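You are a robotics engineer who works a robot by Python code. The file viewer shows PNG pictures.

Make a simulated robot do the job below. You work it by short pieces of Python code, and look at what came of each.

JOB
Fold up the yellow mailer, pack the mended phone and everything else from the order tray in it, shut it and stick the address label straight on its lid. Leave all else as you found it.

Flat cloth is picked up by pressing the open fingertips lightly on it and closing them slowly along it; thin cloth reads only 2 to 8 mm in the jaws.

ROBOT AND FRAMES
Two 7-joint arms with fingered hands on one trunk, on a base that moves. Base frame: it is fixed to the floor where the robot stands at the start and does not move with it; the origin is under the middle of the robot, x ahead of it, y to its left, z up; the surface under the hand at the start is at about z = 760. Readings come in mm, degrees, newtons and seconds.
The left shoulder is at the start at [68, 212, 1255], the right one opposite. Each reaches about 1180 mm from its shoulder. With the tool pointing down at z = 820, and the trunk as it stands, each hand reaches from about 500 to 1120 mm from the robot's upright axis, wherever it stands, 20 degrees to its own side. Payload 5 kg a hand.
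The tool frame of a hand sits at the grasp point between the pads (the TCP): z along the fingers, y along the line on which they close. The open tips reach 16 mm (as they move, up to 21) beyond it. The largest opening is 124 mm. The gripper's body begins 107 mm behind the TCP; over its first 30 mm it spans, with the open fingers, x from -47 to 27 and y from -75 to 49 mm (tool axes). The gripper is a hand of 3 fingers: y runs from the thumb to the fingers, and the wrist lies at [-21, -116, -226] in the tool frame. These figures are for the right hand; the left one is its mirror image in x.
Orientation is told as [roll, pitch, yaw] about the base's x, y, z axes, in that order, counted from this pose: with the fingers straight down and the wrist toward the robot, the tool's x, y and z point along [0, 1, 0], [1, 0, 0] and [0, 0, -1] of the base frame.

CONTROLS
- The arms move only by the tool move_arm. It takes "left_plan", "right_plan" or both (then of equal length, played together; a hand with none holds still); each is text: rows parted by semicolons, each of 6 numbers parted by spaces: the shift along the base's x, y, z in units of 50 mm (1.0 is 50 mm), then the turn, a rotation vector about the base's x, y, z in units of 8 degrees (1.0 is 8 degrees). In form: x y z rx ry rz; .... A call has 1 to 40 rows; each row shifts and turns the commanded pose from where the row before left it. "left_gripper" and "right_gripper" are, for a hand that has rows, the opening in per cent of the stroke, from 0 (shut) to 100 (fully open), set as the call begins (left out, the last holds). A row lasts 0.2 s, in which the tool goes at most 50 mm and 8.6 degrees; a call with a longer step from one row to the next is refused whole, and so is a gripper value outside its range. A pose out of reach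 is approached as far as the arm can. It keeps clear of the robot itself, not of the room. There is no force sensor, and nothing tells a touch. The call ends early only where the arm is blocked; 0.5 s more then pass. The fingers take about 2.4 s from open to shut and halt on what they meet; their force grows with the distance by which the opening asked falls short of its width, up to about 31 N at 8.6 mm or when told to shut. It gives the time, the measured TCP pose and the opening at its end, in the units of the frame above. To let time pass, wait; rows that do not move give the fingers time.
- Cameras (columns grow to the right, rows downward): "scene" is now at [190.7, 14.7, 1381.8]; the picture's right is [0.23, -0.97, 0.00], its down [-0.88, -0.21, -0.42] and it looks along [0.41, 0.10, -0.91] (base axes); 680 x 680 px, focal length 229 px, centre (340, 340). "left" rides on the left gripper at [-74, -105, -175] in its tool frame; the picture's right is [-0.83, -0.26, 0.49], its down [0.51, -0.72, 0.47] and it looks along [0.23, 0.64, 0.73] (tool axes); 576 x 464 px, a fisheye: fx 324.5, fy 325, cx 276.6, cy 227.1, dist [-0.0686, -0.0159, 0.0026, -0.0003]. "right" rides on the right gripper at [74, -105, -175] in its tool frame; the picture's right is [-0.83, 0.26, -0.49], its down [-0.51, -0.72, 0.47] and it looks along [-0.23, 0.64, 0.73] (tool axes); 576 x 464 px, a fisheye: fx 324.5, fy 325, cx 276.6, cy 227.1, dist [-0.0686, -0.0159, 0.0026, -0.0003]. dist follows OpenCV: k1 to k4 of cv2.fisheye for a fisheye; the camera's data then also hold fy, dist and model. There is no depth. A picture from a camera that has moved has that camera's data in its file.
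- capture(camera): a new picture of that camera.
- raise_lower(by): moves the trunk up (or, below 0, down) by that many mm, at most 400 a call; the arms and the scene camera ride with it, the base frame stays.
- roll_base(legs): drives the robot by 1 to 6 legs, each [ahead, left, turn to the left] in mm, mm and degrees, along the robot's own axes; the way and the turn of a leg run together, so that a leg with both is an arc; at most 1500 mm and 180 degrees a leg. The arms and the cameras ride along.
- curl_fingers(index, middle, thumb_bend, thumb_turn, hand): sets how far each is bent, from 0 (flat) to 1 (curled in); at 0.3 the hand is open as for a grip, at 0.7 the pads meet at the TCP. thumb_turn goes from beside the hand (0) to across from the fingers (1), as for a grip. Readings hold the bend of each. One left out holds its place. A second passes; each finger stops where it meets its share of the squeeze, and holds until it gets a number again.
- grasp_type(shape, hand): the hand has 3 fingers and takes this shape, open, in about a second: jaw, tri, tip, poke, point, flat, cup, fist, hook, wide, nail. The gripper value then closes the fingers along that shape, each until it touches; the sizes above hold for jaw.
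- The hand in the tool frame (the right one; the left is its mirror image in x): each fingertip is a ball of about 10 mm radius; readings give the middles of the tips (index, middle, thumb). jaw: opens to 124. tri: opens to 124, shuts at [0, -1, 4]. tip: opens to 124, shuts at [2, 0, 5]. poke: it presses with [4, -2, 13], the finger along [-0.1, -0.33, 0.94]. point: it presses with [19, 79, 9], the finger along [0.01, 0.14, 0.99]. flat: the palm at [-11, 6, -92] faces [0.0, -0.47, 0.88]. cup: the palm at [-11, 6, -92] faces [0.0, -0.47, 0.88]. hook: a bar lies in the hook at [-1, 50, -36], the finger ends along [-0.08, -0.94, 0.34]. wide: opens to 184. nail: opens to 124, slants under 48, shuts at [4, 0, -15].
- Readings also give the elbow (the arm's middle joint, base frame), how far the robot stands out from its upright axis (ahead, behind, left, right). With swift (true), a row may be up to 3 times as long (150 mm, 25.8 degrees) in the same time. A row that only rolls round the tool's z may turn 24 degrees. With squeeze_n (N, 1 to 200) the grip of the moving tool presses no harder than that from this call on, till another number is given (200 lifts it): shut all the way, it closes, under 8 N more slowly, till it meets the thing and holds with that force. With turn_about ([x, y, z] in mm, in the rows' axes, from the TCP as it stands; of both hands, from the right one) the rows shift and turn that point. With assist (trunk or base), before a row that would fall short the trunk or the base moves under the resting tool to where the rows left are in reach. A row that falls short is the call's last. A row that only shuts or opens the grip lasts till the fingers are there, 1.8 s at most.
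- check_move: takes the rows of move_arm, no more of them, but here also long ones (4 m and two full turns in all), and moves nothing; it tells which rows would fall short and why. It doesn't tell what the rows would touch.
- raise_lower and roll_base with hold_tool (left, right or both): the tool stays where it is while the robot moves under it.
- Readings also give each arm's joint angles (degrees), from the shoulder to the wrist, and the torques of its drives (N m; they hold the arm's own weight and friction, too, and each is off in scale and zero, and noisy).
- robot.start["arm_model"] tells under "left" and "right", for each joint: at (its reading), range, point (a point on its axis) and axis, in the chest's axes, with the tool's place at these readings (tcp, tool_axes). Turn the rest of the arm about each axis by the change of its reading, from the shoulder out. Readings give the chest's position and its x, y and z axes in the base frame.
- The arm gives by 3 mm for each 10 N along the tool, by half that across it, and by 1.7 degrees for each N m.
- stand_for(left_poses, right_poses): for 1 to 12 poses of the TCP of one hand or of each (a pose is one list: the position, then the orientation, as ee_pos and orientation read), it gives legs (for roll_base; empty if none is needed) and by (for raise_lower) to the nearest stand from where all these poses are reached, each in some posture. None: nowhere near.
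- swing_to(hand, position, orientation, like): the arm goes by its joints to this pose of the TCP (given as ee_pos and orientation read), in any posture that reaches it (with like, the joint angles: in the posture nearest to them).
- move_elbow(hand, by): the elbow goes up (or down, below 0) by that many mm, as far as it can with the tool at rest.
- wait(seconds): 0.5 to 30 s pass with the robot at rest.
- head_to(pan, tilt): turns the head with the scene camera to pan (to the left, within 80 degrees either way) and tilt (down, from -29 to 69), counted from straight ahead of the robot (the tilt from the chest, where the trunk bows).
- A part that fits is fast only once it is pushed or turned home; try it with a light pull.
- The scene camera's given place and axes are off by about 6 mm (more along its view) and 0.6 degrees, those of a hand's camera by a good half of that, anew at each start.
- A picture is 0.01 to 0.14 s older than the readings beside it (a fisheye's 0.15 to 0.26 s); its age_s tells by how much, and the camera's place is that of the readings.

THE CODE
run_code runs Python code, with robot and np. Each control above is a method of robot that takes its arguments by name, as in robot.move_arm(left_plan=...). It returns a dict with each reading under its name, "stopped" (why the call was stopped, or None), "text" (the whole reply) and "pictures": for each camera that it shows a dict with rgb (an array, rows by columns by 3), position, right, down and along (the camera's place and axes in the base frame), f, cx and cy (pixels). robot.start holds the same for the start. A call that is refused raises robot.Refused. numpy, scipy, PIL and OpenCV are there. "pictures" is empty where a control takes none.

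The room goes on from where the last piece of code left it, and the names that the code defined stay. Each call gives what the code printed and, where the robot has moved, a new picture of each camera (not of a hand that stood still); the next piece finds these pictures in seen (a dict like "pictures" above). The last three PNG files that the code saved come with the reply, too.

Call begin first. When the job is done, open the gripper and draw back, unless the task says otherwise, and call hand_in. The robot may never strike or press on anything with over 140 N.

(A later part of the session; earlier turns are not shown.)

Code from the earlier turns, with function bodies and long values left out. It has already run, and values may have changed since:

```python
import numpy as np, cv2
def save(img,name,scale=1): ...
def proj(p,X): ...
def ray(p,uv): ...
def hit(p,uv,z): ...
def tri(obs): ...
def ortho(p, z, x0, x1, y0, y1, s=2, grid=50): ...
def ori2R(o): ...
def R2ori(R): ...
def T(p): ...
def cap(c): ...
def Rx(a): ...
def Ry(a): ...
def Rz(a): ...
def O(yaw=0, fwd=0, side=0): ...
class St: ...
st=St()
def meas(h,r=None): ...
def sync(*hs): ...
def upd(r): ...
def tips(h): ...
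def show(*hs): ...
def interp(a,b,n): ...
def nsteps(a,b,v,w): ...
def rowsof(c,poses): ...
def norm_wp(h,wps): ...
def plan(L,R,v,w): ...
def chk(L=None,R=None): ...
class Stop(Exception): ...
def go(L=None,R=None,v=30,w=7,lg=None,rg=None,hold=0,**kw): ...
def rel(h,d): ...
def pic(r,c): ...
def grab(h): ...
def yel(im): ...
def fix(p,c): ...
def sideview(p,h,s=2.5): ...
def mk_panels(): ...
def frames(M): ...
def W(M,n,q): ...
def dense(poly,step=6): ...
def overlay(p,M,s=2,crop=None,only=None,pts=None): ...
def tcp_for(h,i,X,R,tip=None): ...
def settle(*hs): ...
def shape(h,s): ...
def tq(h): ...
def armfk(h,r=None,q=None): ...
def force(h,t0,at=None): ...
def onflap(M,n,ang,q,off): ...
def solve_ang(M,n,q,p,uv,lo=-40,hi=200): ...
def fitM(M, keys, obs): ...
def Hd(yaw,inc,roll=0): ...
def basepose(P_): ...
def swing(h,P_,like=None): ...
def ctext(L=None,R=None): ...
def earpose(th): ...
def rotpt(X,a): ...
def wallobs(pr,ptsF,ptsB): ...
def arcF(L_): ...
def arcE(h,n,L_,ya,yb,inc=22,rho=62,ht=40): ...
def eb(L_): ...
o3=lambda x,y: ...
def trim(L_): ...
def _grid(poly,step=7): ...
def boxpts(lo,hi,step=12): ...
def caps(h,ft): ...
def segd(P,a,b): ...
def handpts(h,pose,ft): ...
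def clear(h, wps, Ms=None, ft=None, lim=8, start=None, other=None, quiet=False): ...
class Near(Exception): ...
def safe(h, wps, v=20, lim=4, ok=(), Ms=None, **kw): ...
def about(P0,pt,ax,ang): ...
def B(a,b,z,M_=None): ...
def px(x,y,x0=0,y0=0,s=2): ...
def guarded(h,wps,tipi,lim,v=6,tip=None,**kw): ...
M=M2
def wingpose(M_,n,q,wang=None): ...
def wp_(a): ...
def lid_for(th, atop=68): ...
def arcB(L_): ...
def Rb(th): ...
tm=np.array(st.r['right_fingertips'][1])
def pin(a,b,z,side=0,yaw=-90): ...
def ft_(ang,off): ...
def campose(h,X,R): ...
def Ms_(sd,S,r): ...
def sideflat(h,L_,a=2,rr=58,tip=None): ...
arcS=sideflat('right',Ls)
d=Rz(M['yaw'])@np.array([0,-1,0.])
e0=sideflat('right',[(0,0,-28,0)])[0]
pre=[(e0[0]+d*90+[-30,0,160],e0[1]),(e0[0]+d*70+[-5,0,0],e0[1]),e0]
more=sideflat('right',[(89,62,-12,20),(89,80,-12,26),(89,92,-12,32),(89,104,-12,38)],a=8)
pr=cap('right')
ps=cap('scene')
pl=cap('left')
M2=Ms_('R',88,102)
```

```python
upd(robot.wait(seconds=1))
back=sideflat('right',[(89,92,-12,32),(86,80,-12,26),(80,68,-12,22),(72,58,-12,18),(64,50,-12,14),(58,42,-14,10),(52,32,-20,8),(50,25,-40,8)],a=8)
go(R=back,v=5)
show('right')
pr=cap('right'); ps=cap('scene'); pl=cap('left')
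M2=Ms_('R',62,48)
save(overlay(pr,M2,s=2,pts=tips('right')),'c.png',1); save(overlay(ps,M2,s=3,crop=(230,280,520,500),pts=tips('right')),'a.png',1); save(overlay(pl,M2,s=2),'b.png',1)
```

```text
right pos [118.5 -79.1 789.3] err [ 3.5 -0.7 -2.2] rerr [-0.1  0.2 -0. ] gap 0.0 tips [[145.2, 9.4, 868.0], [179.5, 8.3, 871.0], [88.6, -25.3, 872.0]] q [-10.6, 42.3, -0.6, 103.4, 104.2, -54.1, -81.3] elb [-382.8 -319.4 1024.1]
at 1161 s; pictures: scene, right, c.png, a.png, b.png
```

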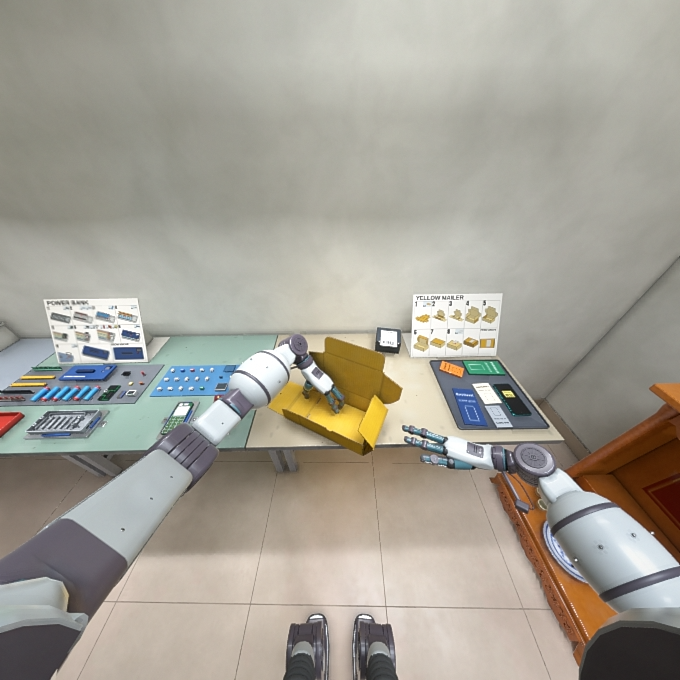

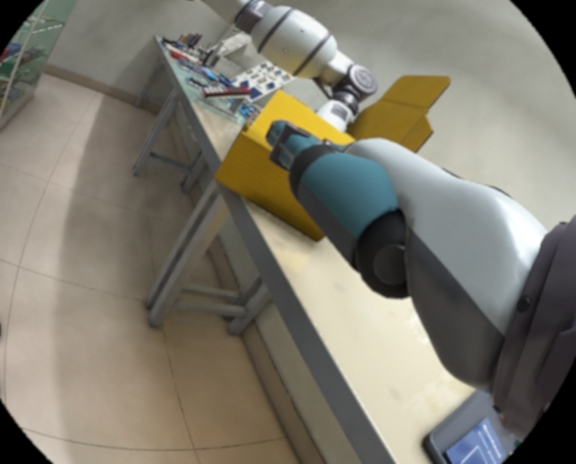

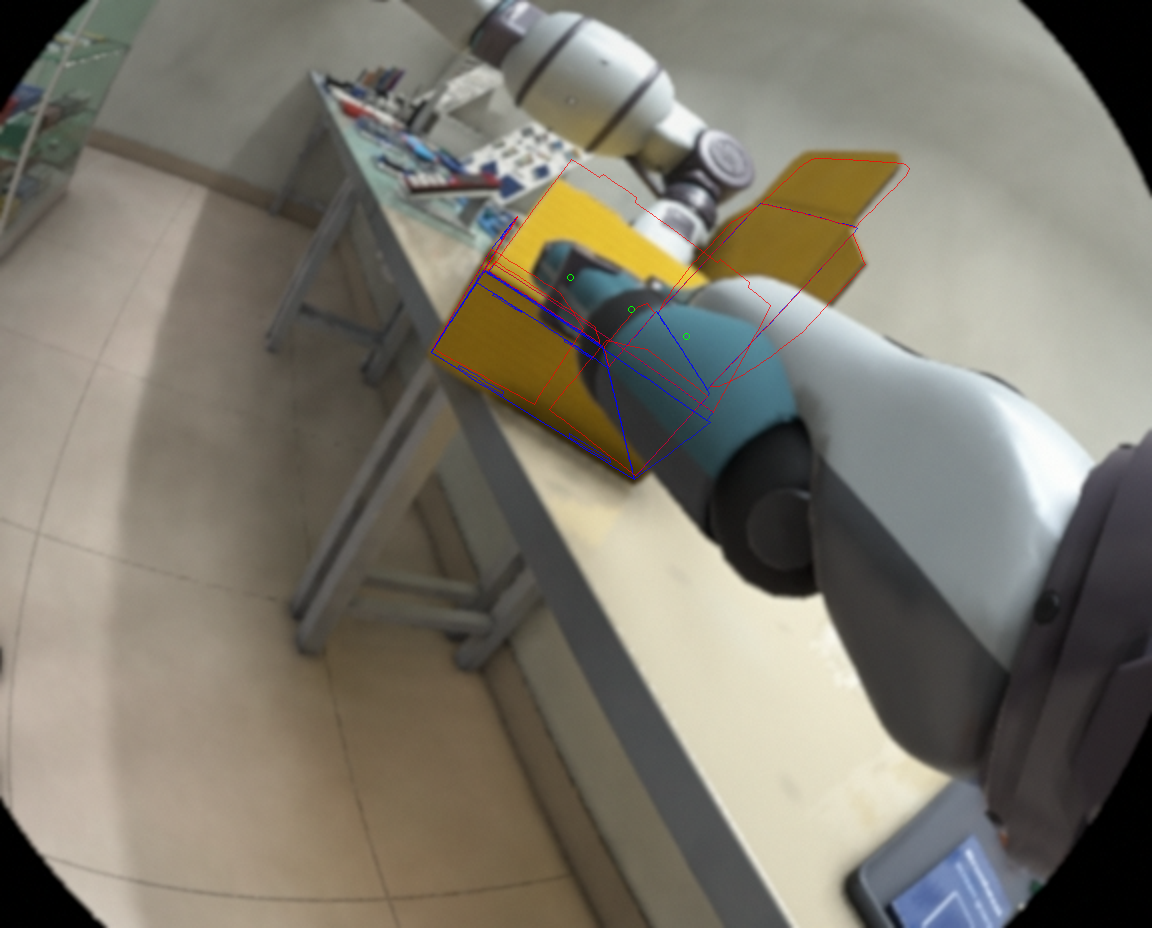

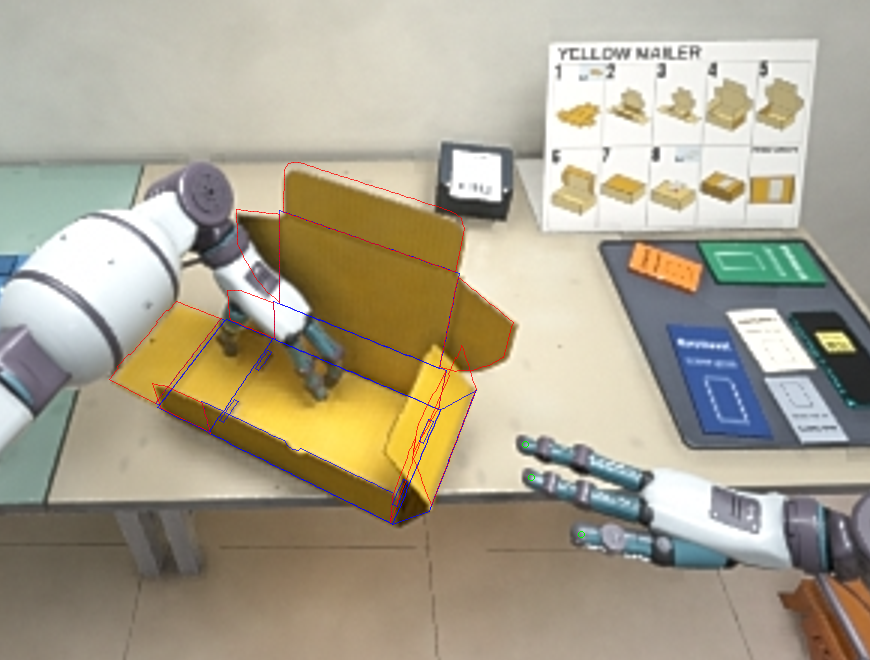

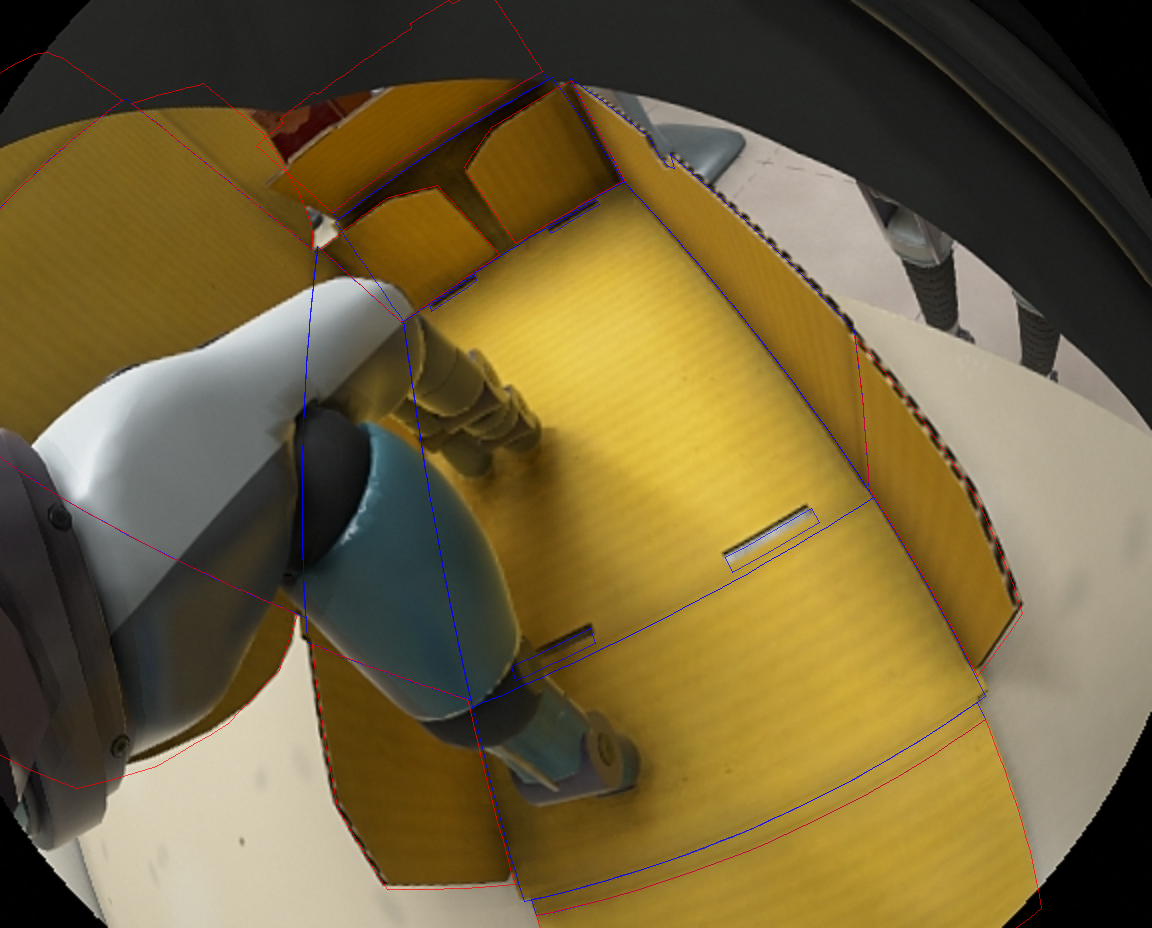

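```python
M.update(SR=62,PR=36,IR=36)
safe('right',[rel('right',[-10,-30,90])],v=20,lim=8)
shape('right','jaw'); upd(robot.wait(seconds=1.5)); settle('right')
JT={}
for g in (100,85,70,55,40,25,12,0):
    go(R=rel('right',[0,0,0]),rg=g,hold=3); JT[g]=np.array(st.r['right_fingertips']); print(g,st.r['right_finger_gap'],JT[g].tolist(),st.r['right_bend'])
go(R=rel('right',[0,0,0]),rg=70,hold=8); print(st.r['right_finger_gap'],st.r['right_fingertips'])
```

```text
100 118.0 [[8.2, 65.8, 4.5], [-15.5, 72.0, 5.1], [0.0, -73.1, 1.9]] [0.32, 0.3, 0.33, 0.97]
85 108.3 [[7.4, 61.2, 7.1], [-16.1, 61.5, 5.0], [0.4, -64.3, 2.6]] [0.34, 0.36, 0.37, 0.98]
70 86.7 [[9.4, 52.9, 4.9], [-16.3, 53.6, 4.5], [0.0, -53.9, 3.2]] [0.42, 0.42, 0.43, 0.99]
55 68.1 [[7.9, 43.0, 5.0], [-15.2, 43.6, 5.3], [-0.2, -45.6, 3.6]] [0.48, 0.48, 0.48, 1.0]
40 49.5 [[7.5, 34.6, 4.7], [-14.0, 33.5, 4.6], [-0.4, -36.0, 3.9]] [0.54, 0.54, 0.54, 1.0]
25 32.1 [[8.4, 23.8, 5.6], [-16.0, 25.2, 5.8], [-0.6, -25.8, 2.8]] [0.61, 0.6, 0.6, 1.0]
12 14.8 [[8.1, 17.5, 4.9], [-15.5, 16.6, 4.9], [-0.3, -19.0, 4.7]] [0.65, 0.66, 0.65, 1.0]
0 0.2 [[8.7, 7.2, 4.9], [-14.9, 2.6, 2.5], [-1.6, -3.9, 2.5]] [0.71, 0.72, 0.71, 1.0]
85.5 [[7.8, 52.5, 5.2], [-15.8, 53.7, 4.6], [0.0, -54.2, 4.2]]
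at 1184 s; pictures: scene, right
```

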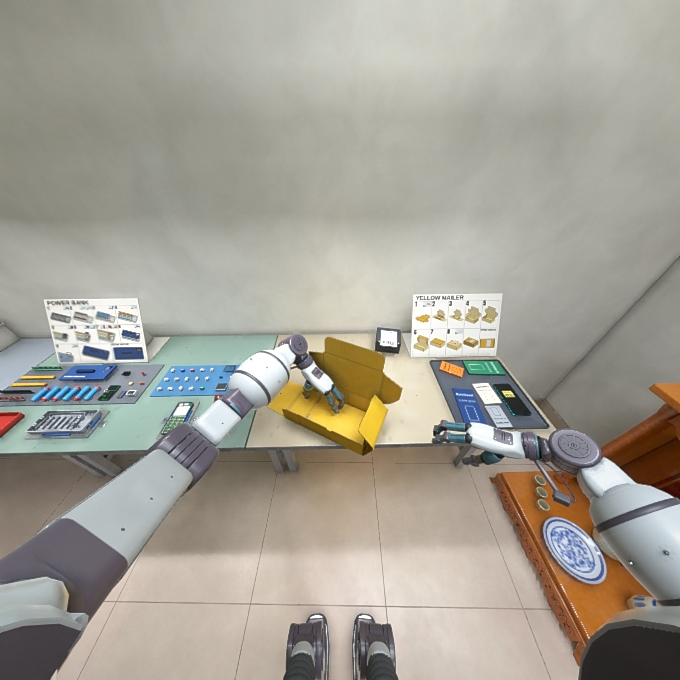

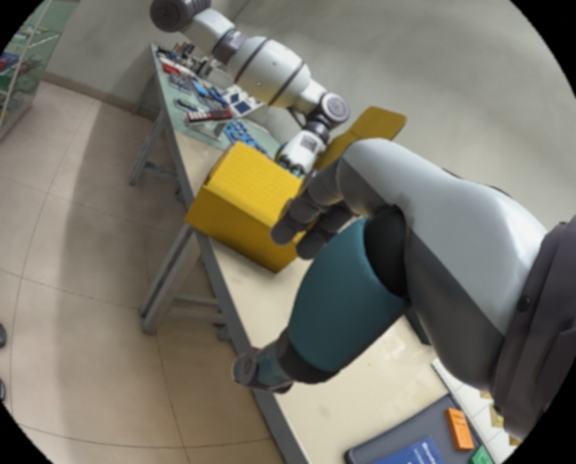

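```python
def shiftM(da,db):
    d=Rz(M['yaw'])@[da,db,0]; M['u']+=d[0]; M['v']+=d[1]
shiftM(0,-1.5)
def ftj(g,h='right'):
    y=10.3+0.62*g; m=1 if h=='right' else -1
    return [[8.3*m,y,5],[-15.7*m,y,5],[0,-y-.5,3.5]]
def loc(X): return Rz(-M['yaw'])@(np.array(X)-[M['u'],M['v'],762])
def rollpose(h,S,r,zT=None,fwd=None,g=None,rr=56,gapT=0.5,offF=-11.5,a=-4):
    sd='R' if h=='right' else 'L'; s=-1 if sd=='R' else 1
    F_=loc(W(Ms_(sd,S,r),'I'+sd,(a,s*(207.5+rr),offF)))
    if zT is not None:
        T_=loc(W(Ms_(sd,S,r),'S'+sd,(a,s*(123+zT),-11.5-gapT)))
        dv=F_-T_; fwd=np.degrees(np.arctan2(dv[2],-s*dv[1])); g=(np.linalg.norm(dv)/2-10.55)/0.62
    R=O(-s*90+M['yaw'],fwd)
    X=W(M,'base',F_); y=10.3+0.62*g
    return (X-R@np.array([0,y,5]),R),g,fwd
PA=[(62,72,-26),(62,72,-12),(72,76,-11.5),(82,80,-11.5),(89,84,-11.5)]
wA=[rollpose('right',S,r,fwd=33,g=58,offF=o)[0] for S,r,o in PA]
clear('right',wA,[Ms_('R',S,r) for S,r,o in PA],ft=ftj(58),lim=12)
PB=[(95,41),(105,39),(115,37),(125,35),(133,33),(141,31),(149,29),(156,27),(162,26),(168,25),(174,24),(180,23)]
wB=[rollpose('right',89.5,r,zT=z) for r,z in PB]
for (r,z),(P_,g,f) in zip(PB,wB):
    print(r,np.round(loc(P_[0]),1),round(g,1),round(f,1),end=' '); clear('right',[P_],[Ms_('R',89.5,r)],ft=ftj(g),lim=8)
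pre=[(wA[0][0]+Rz(M['yaw'])@[0,-40,40],wA[0][1]),wA[0]]
clear('right',pre,ft=ftj(58),lim=15)
ctext(R=pre+wA[1:]+[w[0] for w in wB])
```

```text
right near: {'IR/tip0': (1, 4), 'IR/tip1': (1, 2), 'SR/tip2': (10, 4)}
95 [  -4.  -101.3   69.5] 53.8 33.6 right near: {'IR/tip0': (1, 0), 'IR/tip1': (1, 0), 'SR/tip2': (2, 0)}
105 [  -4.  -100.6   63.5] 50.8 28.6 right near: {'IR/tip0': (1, 0), 'IR/tip1': (1, 0), 'SR/tip2': (2, 0)}
115 [  -4.  -100.7   57.5] 47.1 23.6 right near: {'IR/tip0': (1, 0), 'IR/tip1': (1, 0), 'SR/tip2': (2, 0)}
125 [  -4.  -101.7   51.7] 42.7 18.9 right near: {'IR/tip0': (1, 0), 'IR/tip1': (1, 0), 'SR/tip2': (2, 0)}
133 [  -4.  -103.1   47. ] 38.7 15.4 right near: {'IR/tip0': (1, 0), 'IR/tip1': (1, 0), 'eFR/tip2': (8, 0), 'SR/tip2': (2, 0)}
141 [  -4.  -105.    42.5] 34.3 12.2 right near: {'IR/tip0': (1, 0), 'IR/tip1': (1, 0), 'eFR/tip2': (8, 0), 'SR/tip2': (2, 0)}
149 [  -4.  -107.4   38.4] 29.4 9.1 right near: {'IR/tip0': (1, 0), 'IR/tip1': (1, 0), 'eFR/tip2': (8, 0), 'SR/tip2': (1, 0)}
156 [  -4.  -109.8   35. ] 24.9 7.0 right near: {'IR/tip0': (1, 0), 'IR/tip1': (1, 0), 'eFR/tip2': (8, 0), 'SR/tip2': (1, 0)}
162 [  -4.  -112.1   32.8] 20.7 4.6 right near: {'IR/tip0': (1, 0), 'IR/tip1': (1, 0), 'SR/th': (8, 0), 'eFR/tip2': (8, 0), 'SR/tip2': (1, 0)}
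168 [  -4.  -114.5   30.7] 16.4 2.3 right near: {'IR/tip0': (1, 0), 'IR/tip1': (1, 0), 'SR/th': (7, 0), 'eFR/tip2': (8, 0), 'SR/tip2': (1, 0)}
174 [  -4.  -117.1   29. ] 11.8 0.3 right near: {'eFR/tip0': (7, 0), 'IR/tip0': (1, 0), 'eBR/tip1': (4, 0), 'IR/tip1': (1, 0), 'SR/th': (7, 0), 'eFR/tip2': (7, 0), 'SR/tip2': (2, 0)}
180 [  -4.  -119.8   27.5] 7.2 -1.4 right near: {'eFR/tip0': (1, 0), 'SR/tip0': (7, 0), 'IR/tip0': (1, 0), 'eBR/tip1': (-2, 0), 'SR/tip1': (7, 0), 'IR/tip1': (1, 0), 'SR/th': (6, 0), 'eFR/tip2': (7, 0), 'SR/tip2': (1, 0), 'IR/tip2': (8, 0)}
right near: {}
every row is in reach
at 1186 s; pictures: scene
```

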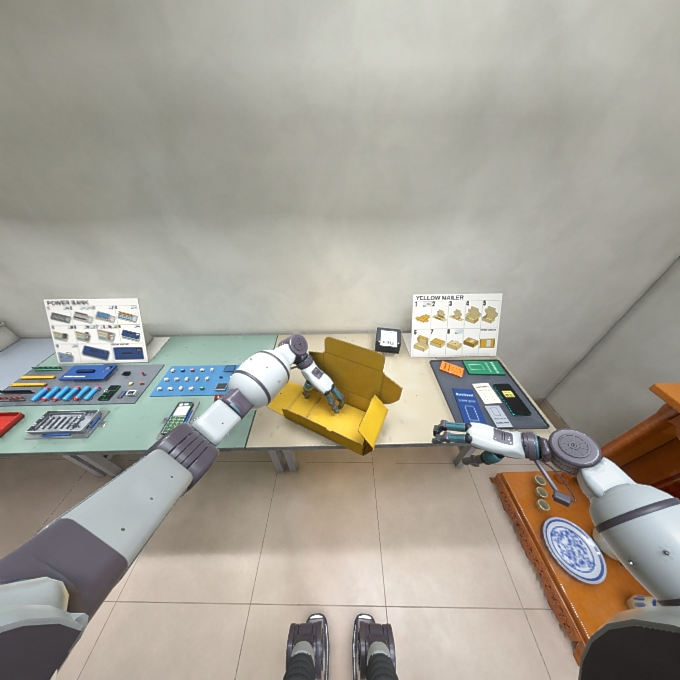

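```python
go(R=rel('right',[0,0,0]),rg=58,hold=3)
safe('right',pre,v=14,lim=5); show('right')
guarded('right',wA[1:],1,9,v=5,tip=np.array(ftj(58)[1]))
def rollstep(h,P_,g,v=4):
    k=h[0].upper()
    go(**{k:P_},v=v,w=2)
    go(**{k:P_,h[0]+'g':float(g)},hold=1)
    t=[loc(x) for x in tips(h)]
    print('g %.1f gap %.1f'%(g,st.r[h+'_finger_gap']),'tips',np.round(t,1).tolist(),'err',loc(meas(h)[0])-loc(P_[0]))
for P_,g,f in wB[:5]: rollstep('right',P_,g)
pr=cap('right'); ps=cap('scene'); pl=cap('left')
M2=Ms_('R',89,133)
save(overlay(pr,M2,s=2,pts=tips('right')),'c.png',1); save(overlay(ps,M2,s=3,crop=(230,280,520,500),pts=tips('right')),'a.png',1); save(overlay(pl,M2,s=2),'b.png',1)
```

```text
right pos [183.8  57.3 875.8] err [-2.2 -0.5  1.2] rerr [ 0.1 -0.1 -0.5] gap 72.3 tips [[195.1, 97.2, 895.8], [215.5, 87.4, 896.3], [166.9, 24.6, 846.2]] q [1.1, 38.8, -11.2, 111.6, 94.0, -47.2, -64.0] elb [-314.9 -293.4 1001.8]
[-4.  -0.6 -0.7] [-3.   1.  -0.5] [-3.5 -0.3  1. ] [-3.6 -0.9 -0.2] 
g 53.8 gap 63.3 tips [[-13.8, -68.2, 86.3], [8.8, -64.9, 88.3], [-6.2, -136.9, 41.8]] err [-1.9 -1.7 -0.3]
g 50.8 gap 61.1 tips [[-14.9, -65.5, 77.6], [8.3, -64.7, 80.0], [-6.4, -137.4, 40.9]] err [-2.6 -2.   0.4]
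g 47.1 gap 55.8 tips [[-13.8, -67.0, 70.8], [9.4, -66.0, 71.0], [-6.8, -136.9, 39.9]] err [-2.  -1.9  2.3]
g 42.7 gap 52.1 tips [[-14.1, -67.5, 59.3], [9.3, -67.8, 59.8], [-5.6, -135.7, 37.9]] err [-1.8  0.1  1.1]
g 38.7 gap 46.4 tips [[-14.1, -71.9, 50.1], [9.8, -71.4, 50.5], [-6.4, -135.7, 33.9]] err [-2.2 -1.3 -0.2]
at 1210 s; pictures: scene, right, c.png, a.png, b.png
```

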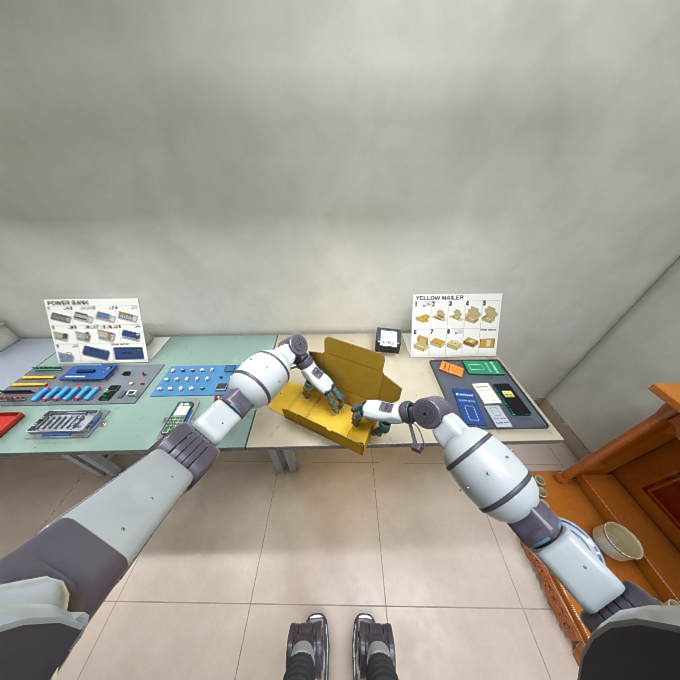

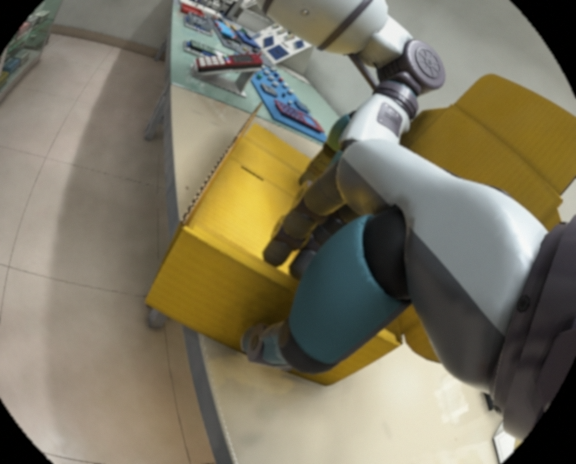

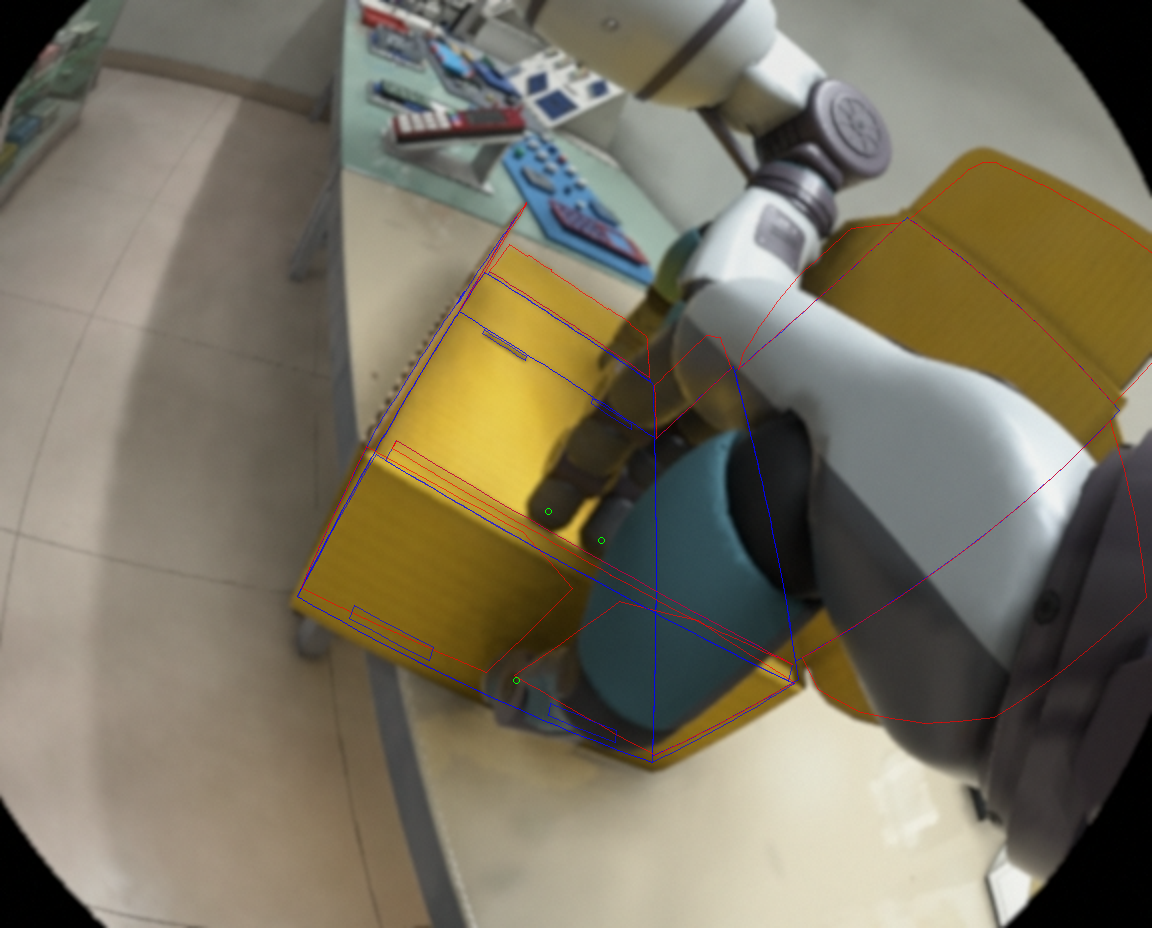

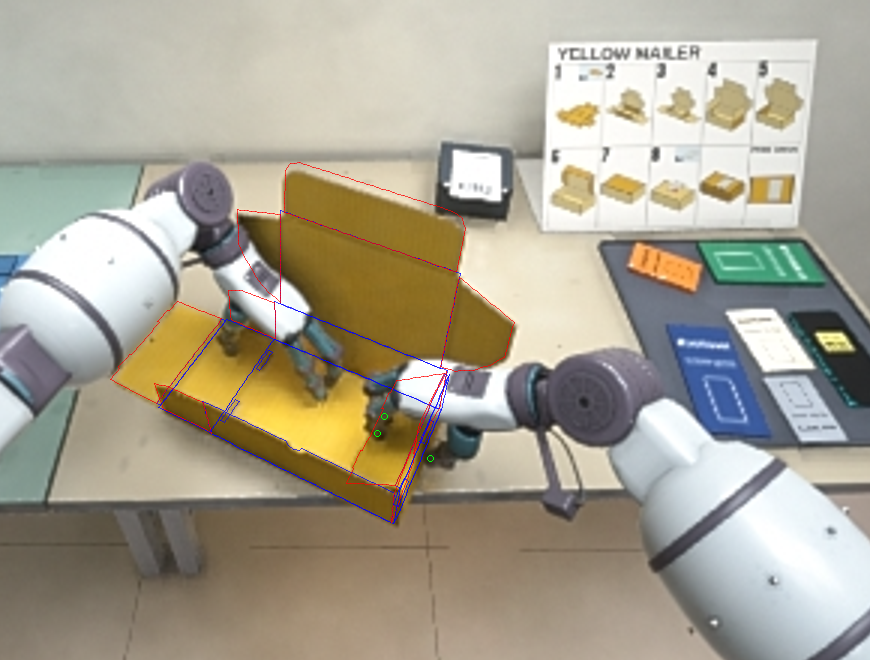

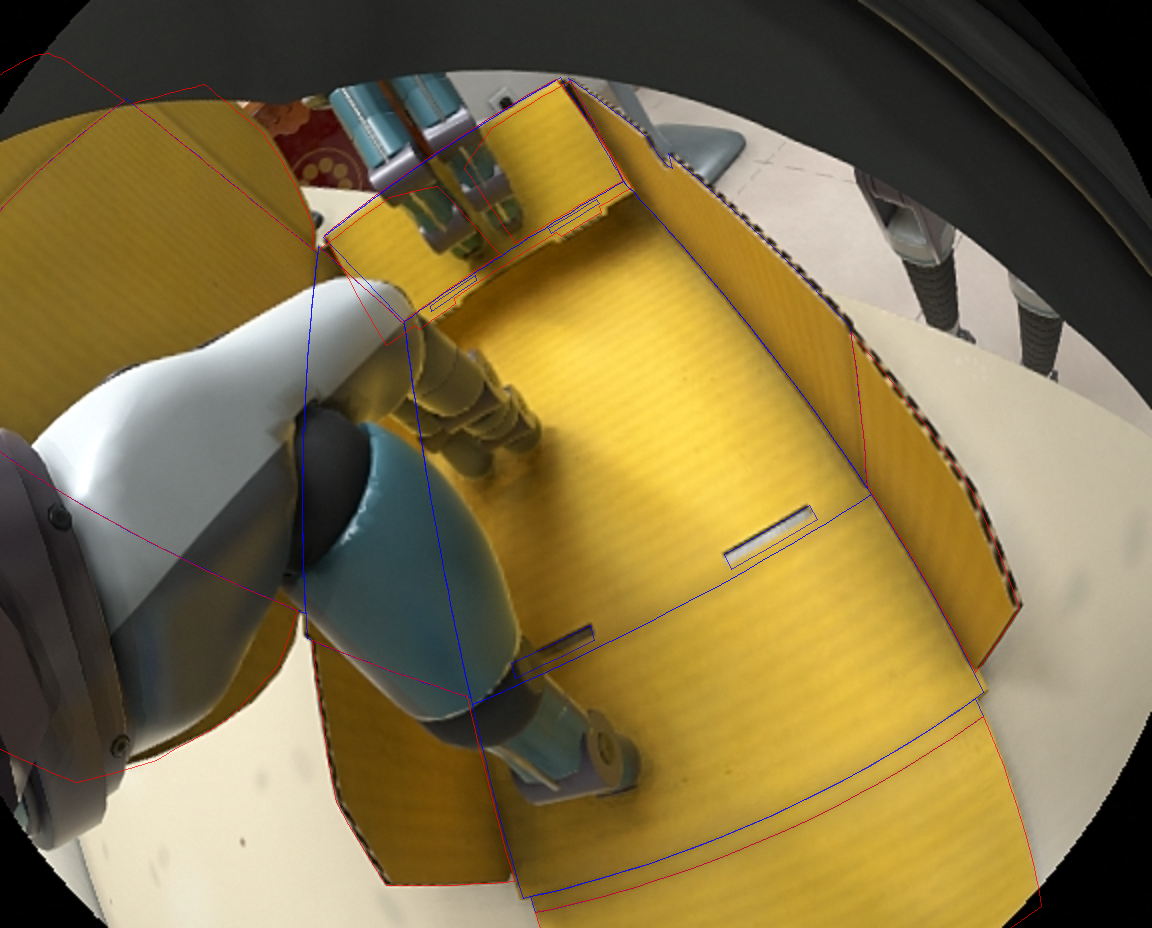

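```python
go(L=(st.cmd['left'][0],O(-90+M['yaw'],0,4)),v=3,w=1.5,hold=1)
for P_,g,f in wB[5:10]: rollstep('right',P_,g)
pr=cap('right'); ps=cap('scene'); pl=cap('left')
M2=Ms_('R',89,168)
save(overlay(pr,M2,s=2,pts=tips('right')),'c.png',1); save(overlay(pl,M2,s=2),'b.png',1); save(overlay(pl,None,s=5,crop=(140,20,360,200)),'a.png',1)
```

```text
g 34.3 gap 42.8 tips [[-14.2, -76.9, 44.4], [8.8, -75.8, 45.4], [-6.1, -137.2, 33.2]] err [-2.1 -1.4  0.1]
g 29.4 gap 35.3 tips [[-14.4, -87.4, 37.7], [8.9, -86.9, 38.6], [-7.9, -135.5, 30.1]] err [-2.9 -3.  -0.9]
g 24.9 gap 28.4 tips [[-14.7, -91.6, 33.4], [9.3, -90.2, 34.1], [-5.7, -134.5, 29.5]] err [-1.6 -2.1  0.2]
g 20.7 gap 24.9 tips [[-13.0, -94.2, 32.2], [10.1, -93.1, 32.1], [-6.5, -135.8, 30.3]] err [-1.7 -2.5  1.5]
g 16.4 gap 22.2 tips [[-14.4, -96.4, 28.4], [9.2, -94.6, 30.3], [-6.2, -134.9, 28.7]] err [-2.2 -0.5  2.4]
at 1223 s; pictures: scene, right, left, c.png, b.png, a.png
```

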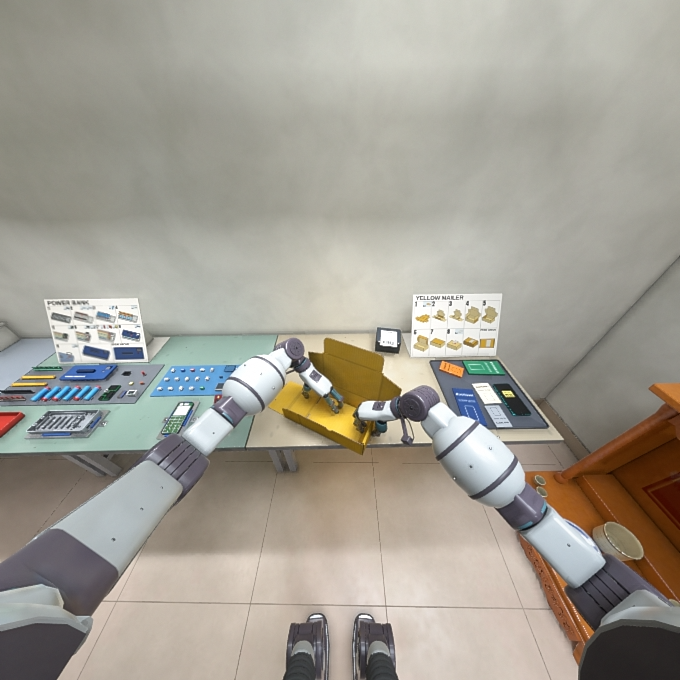

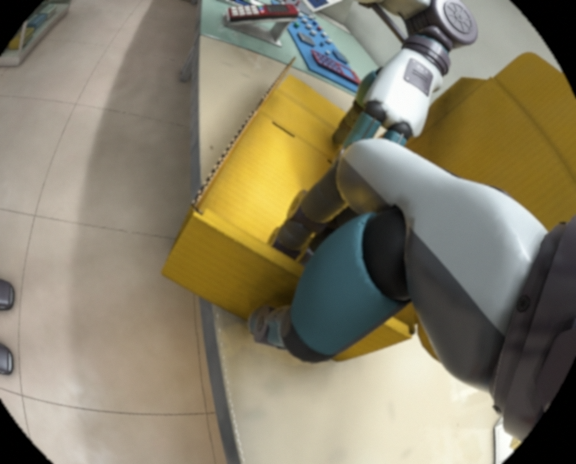

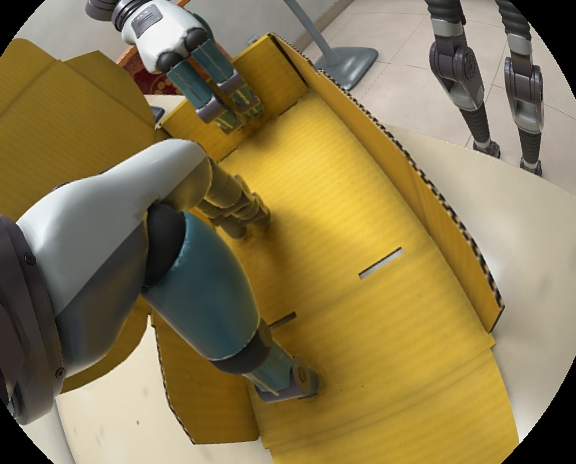

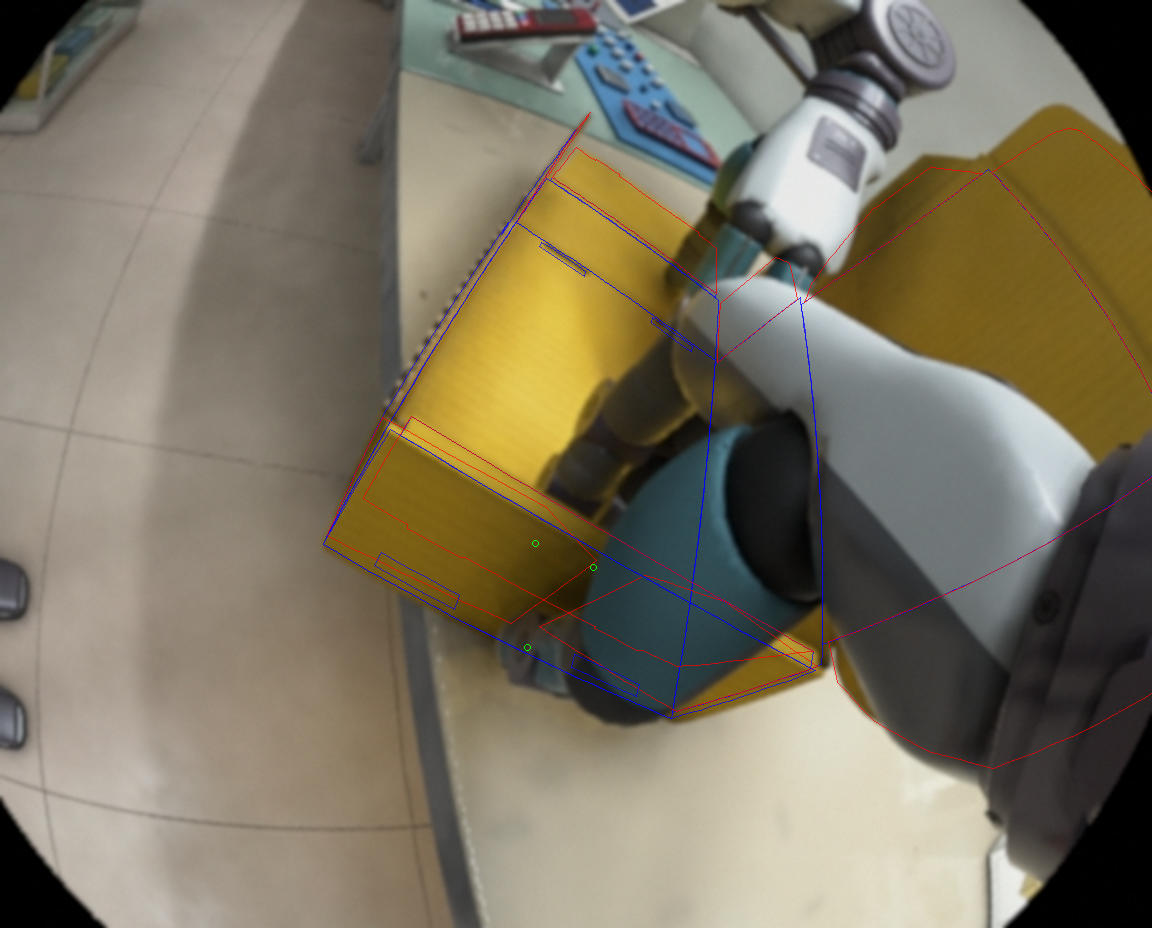

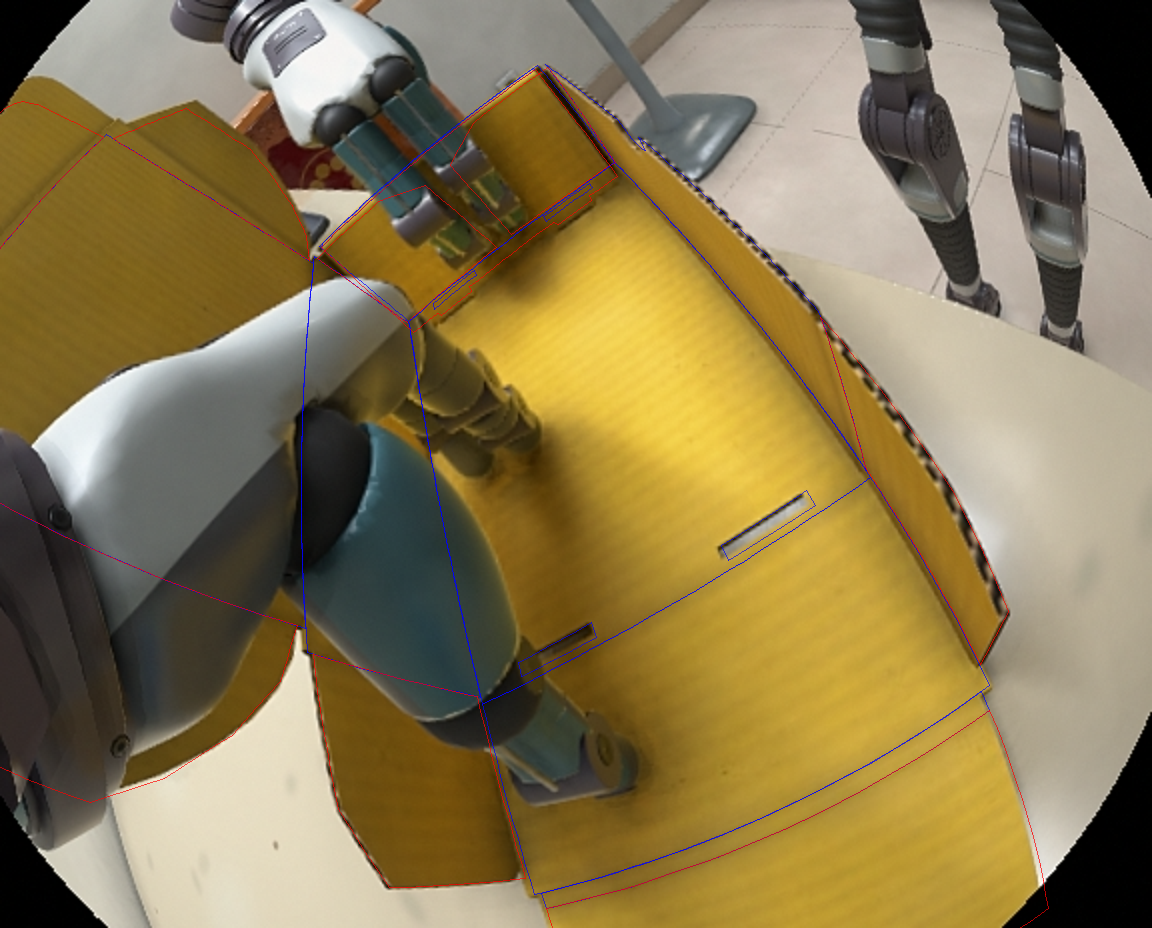

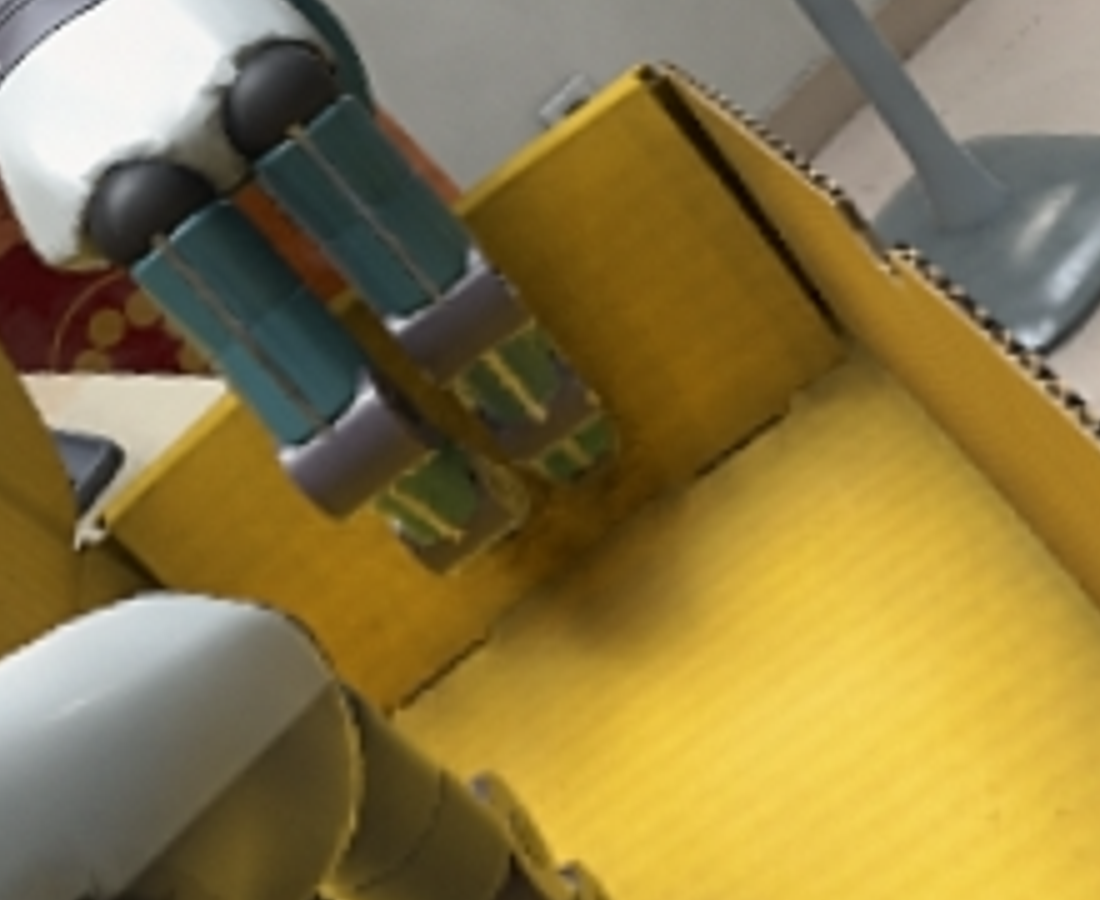

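```python
for P_,g,f in wB[10:]: rollstep('right',P_,g)
pl=cap('left')
M2=Ms_('R',90,180)
save(overlay(pl,M2,s=2),'b.png',1); save(overlay(pl,None,s=5,crop=(140,20,360,200)),'a.png',1); print(st.r['right_bend'])
```

```text
g 11.8 gap 18.9 tips [[-14.6, -99.7, 28.8], [11.7, -99.5, 29.6], [-5.9, -134.5, 29.7]] err [-1.5  0.5  3.3]
g 7.2 gap 16.7 tips [[-13.1, -108.8, 26.4], [10.3, -108.3, 28.9], [-7.0, -133.6, 29.7]] err [-2.3 -1.1  2.9]
[0.7, 0.7, 0.65, 1.0]
at 1229 s; pictures: scene, right, b.png, a.png
```

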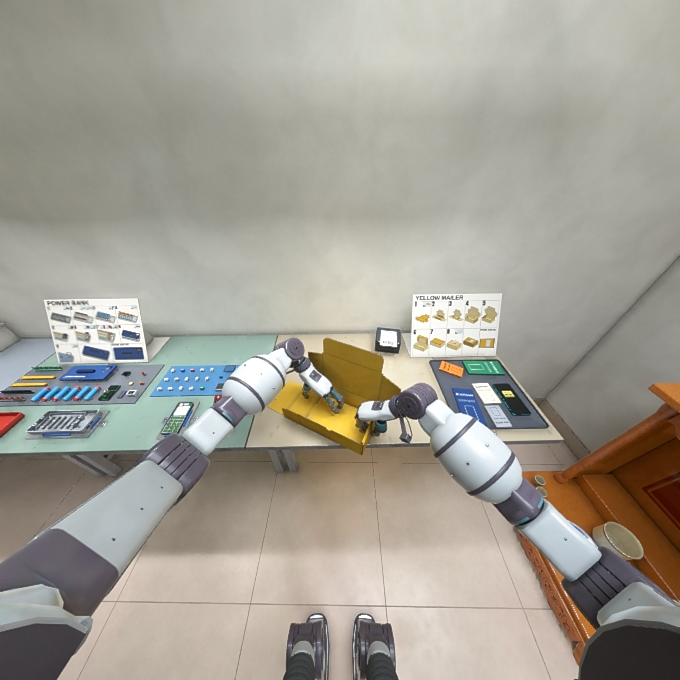

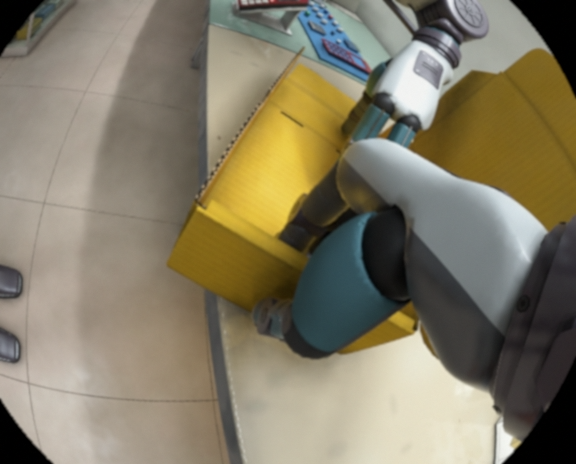

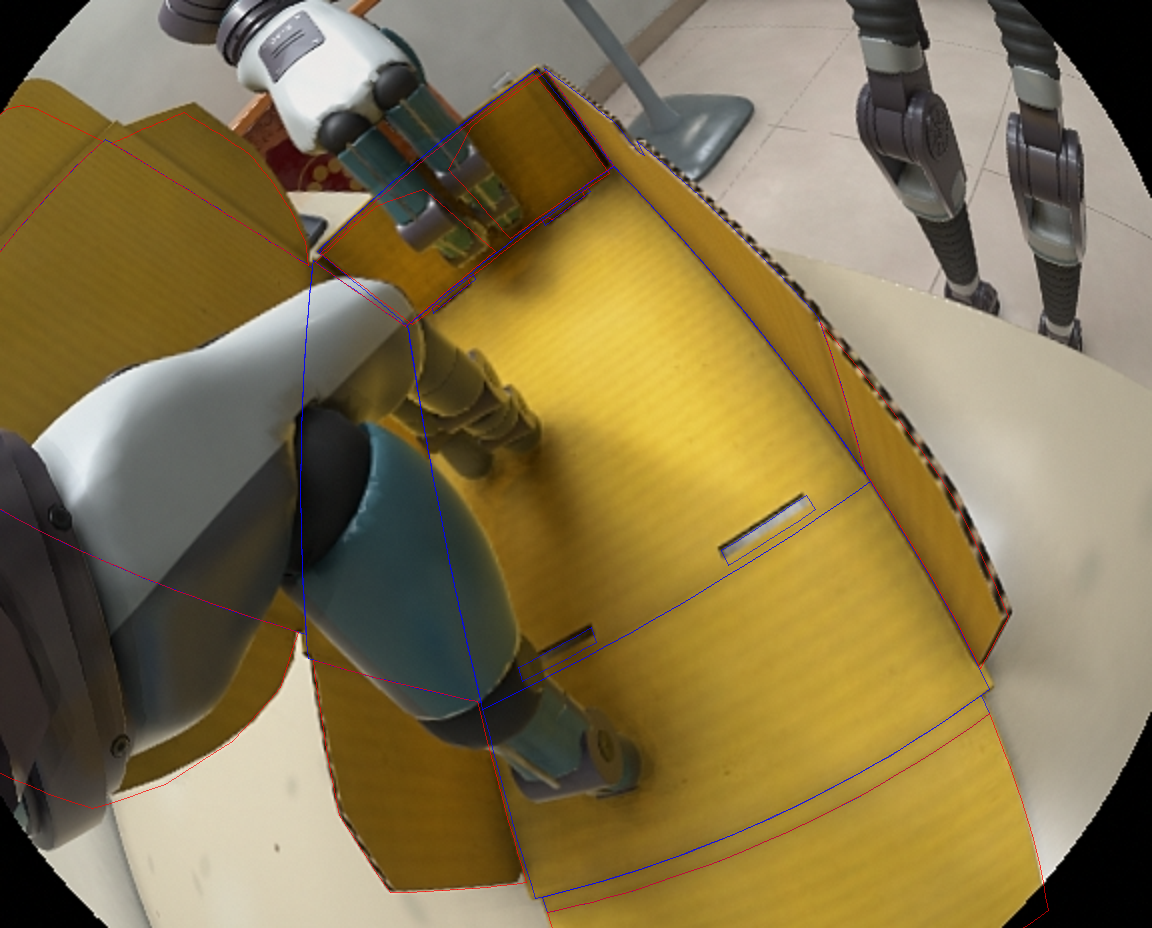

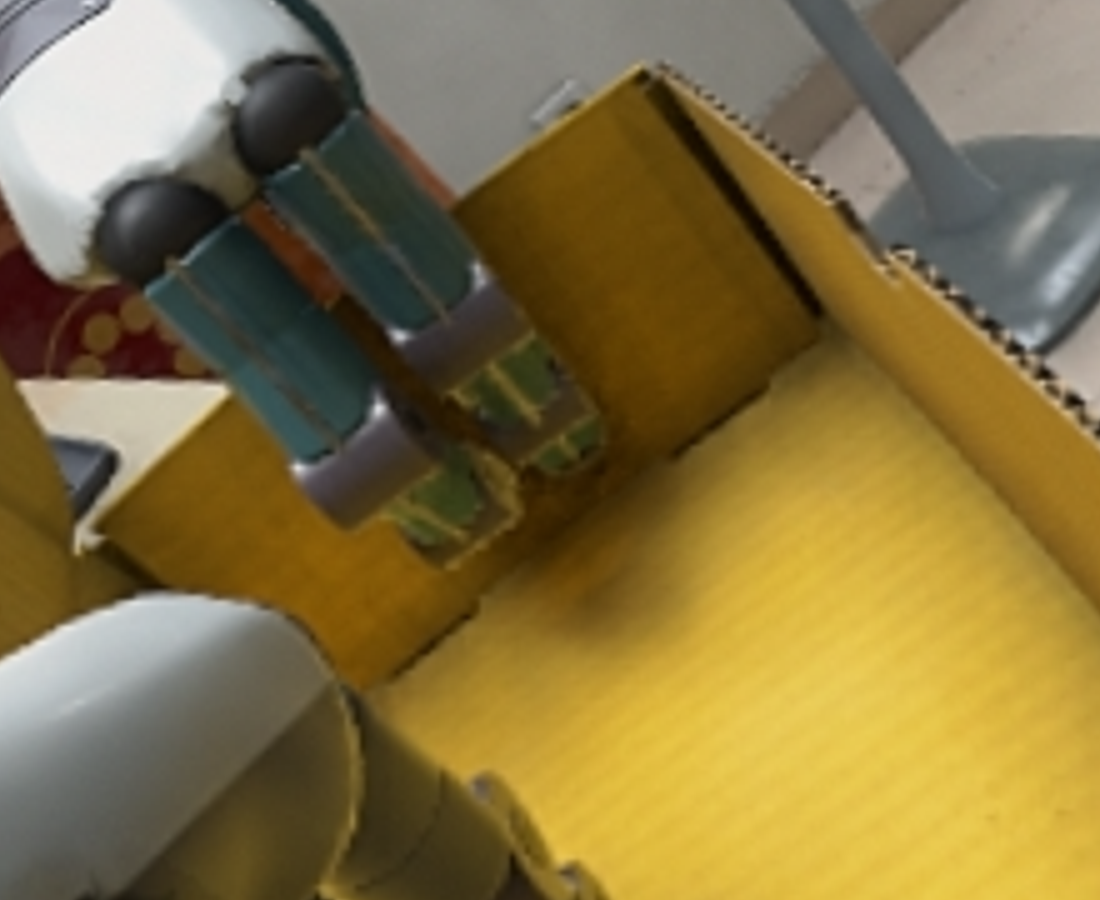

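```python
P_=wB[-1][0]
rollstep('right',P_,3.5); rollstep('right',P_,0)
upd(robot.wait(seconds=1.5)); print(st.r['right_finger_gap'],[loc(x) for x in tips('right')])
pl=cap('left')
save(overlay(pl,M2,s=5,crop=(140,20,360,200),only=['base','IR']),'b.png',1); save(overlay(pl,None,s=5,crop=(140,20,360,200)),'a.png',1); print(st.r['right_bend'])
```

```text
g 3.5 gap 10.0 tips [[-14.0, -109.1, 26.5], [9.3, -109.5, 27.9], [-5.9, -133.0, 28.4]] err [-2.2 -1.2  3.4]
g 0.0 gap 9.8 tips [[-16.5, -112.3, 27.9], [8.5, -109.9, 29.3], [-6.0, -133.3, 30.3]] err [-2.4 -1.9  4.5]
8.8 [array([ -16.5, -112.2,   28. ]), array([   9.8, -109.9,   28.9]), array([  -6. , -133.2,   30.4])]
[0.7, 0.7, 0.67, 1.0]
at 1235 s; pictures: scene, right, b.png, a.png
```

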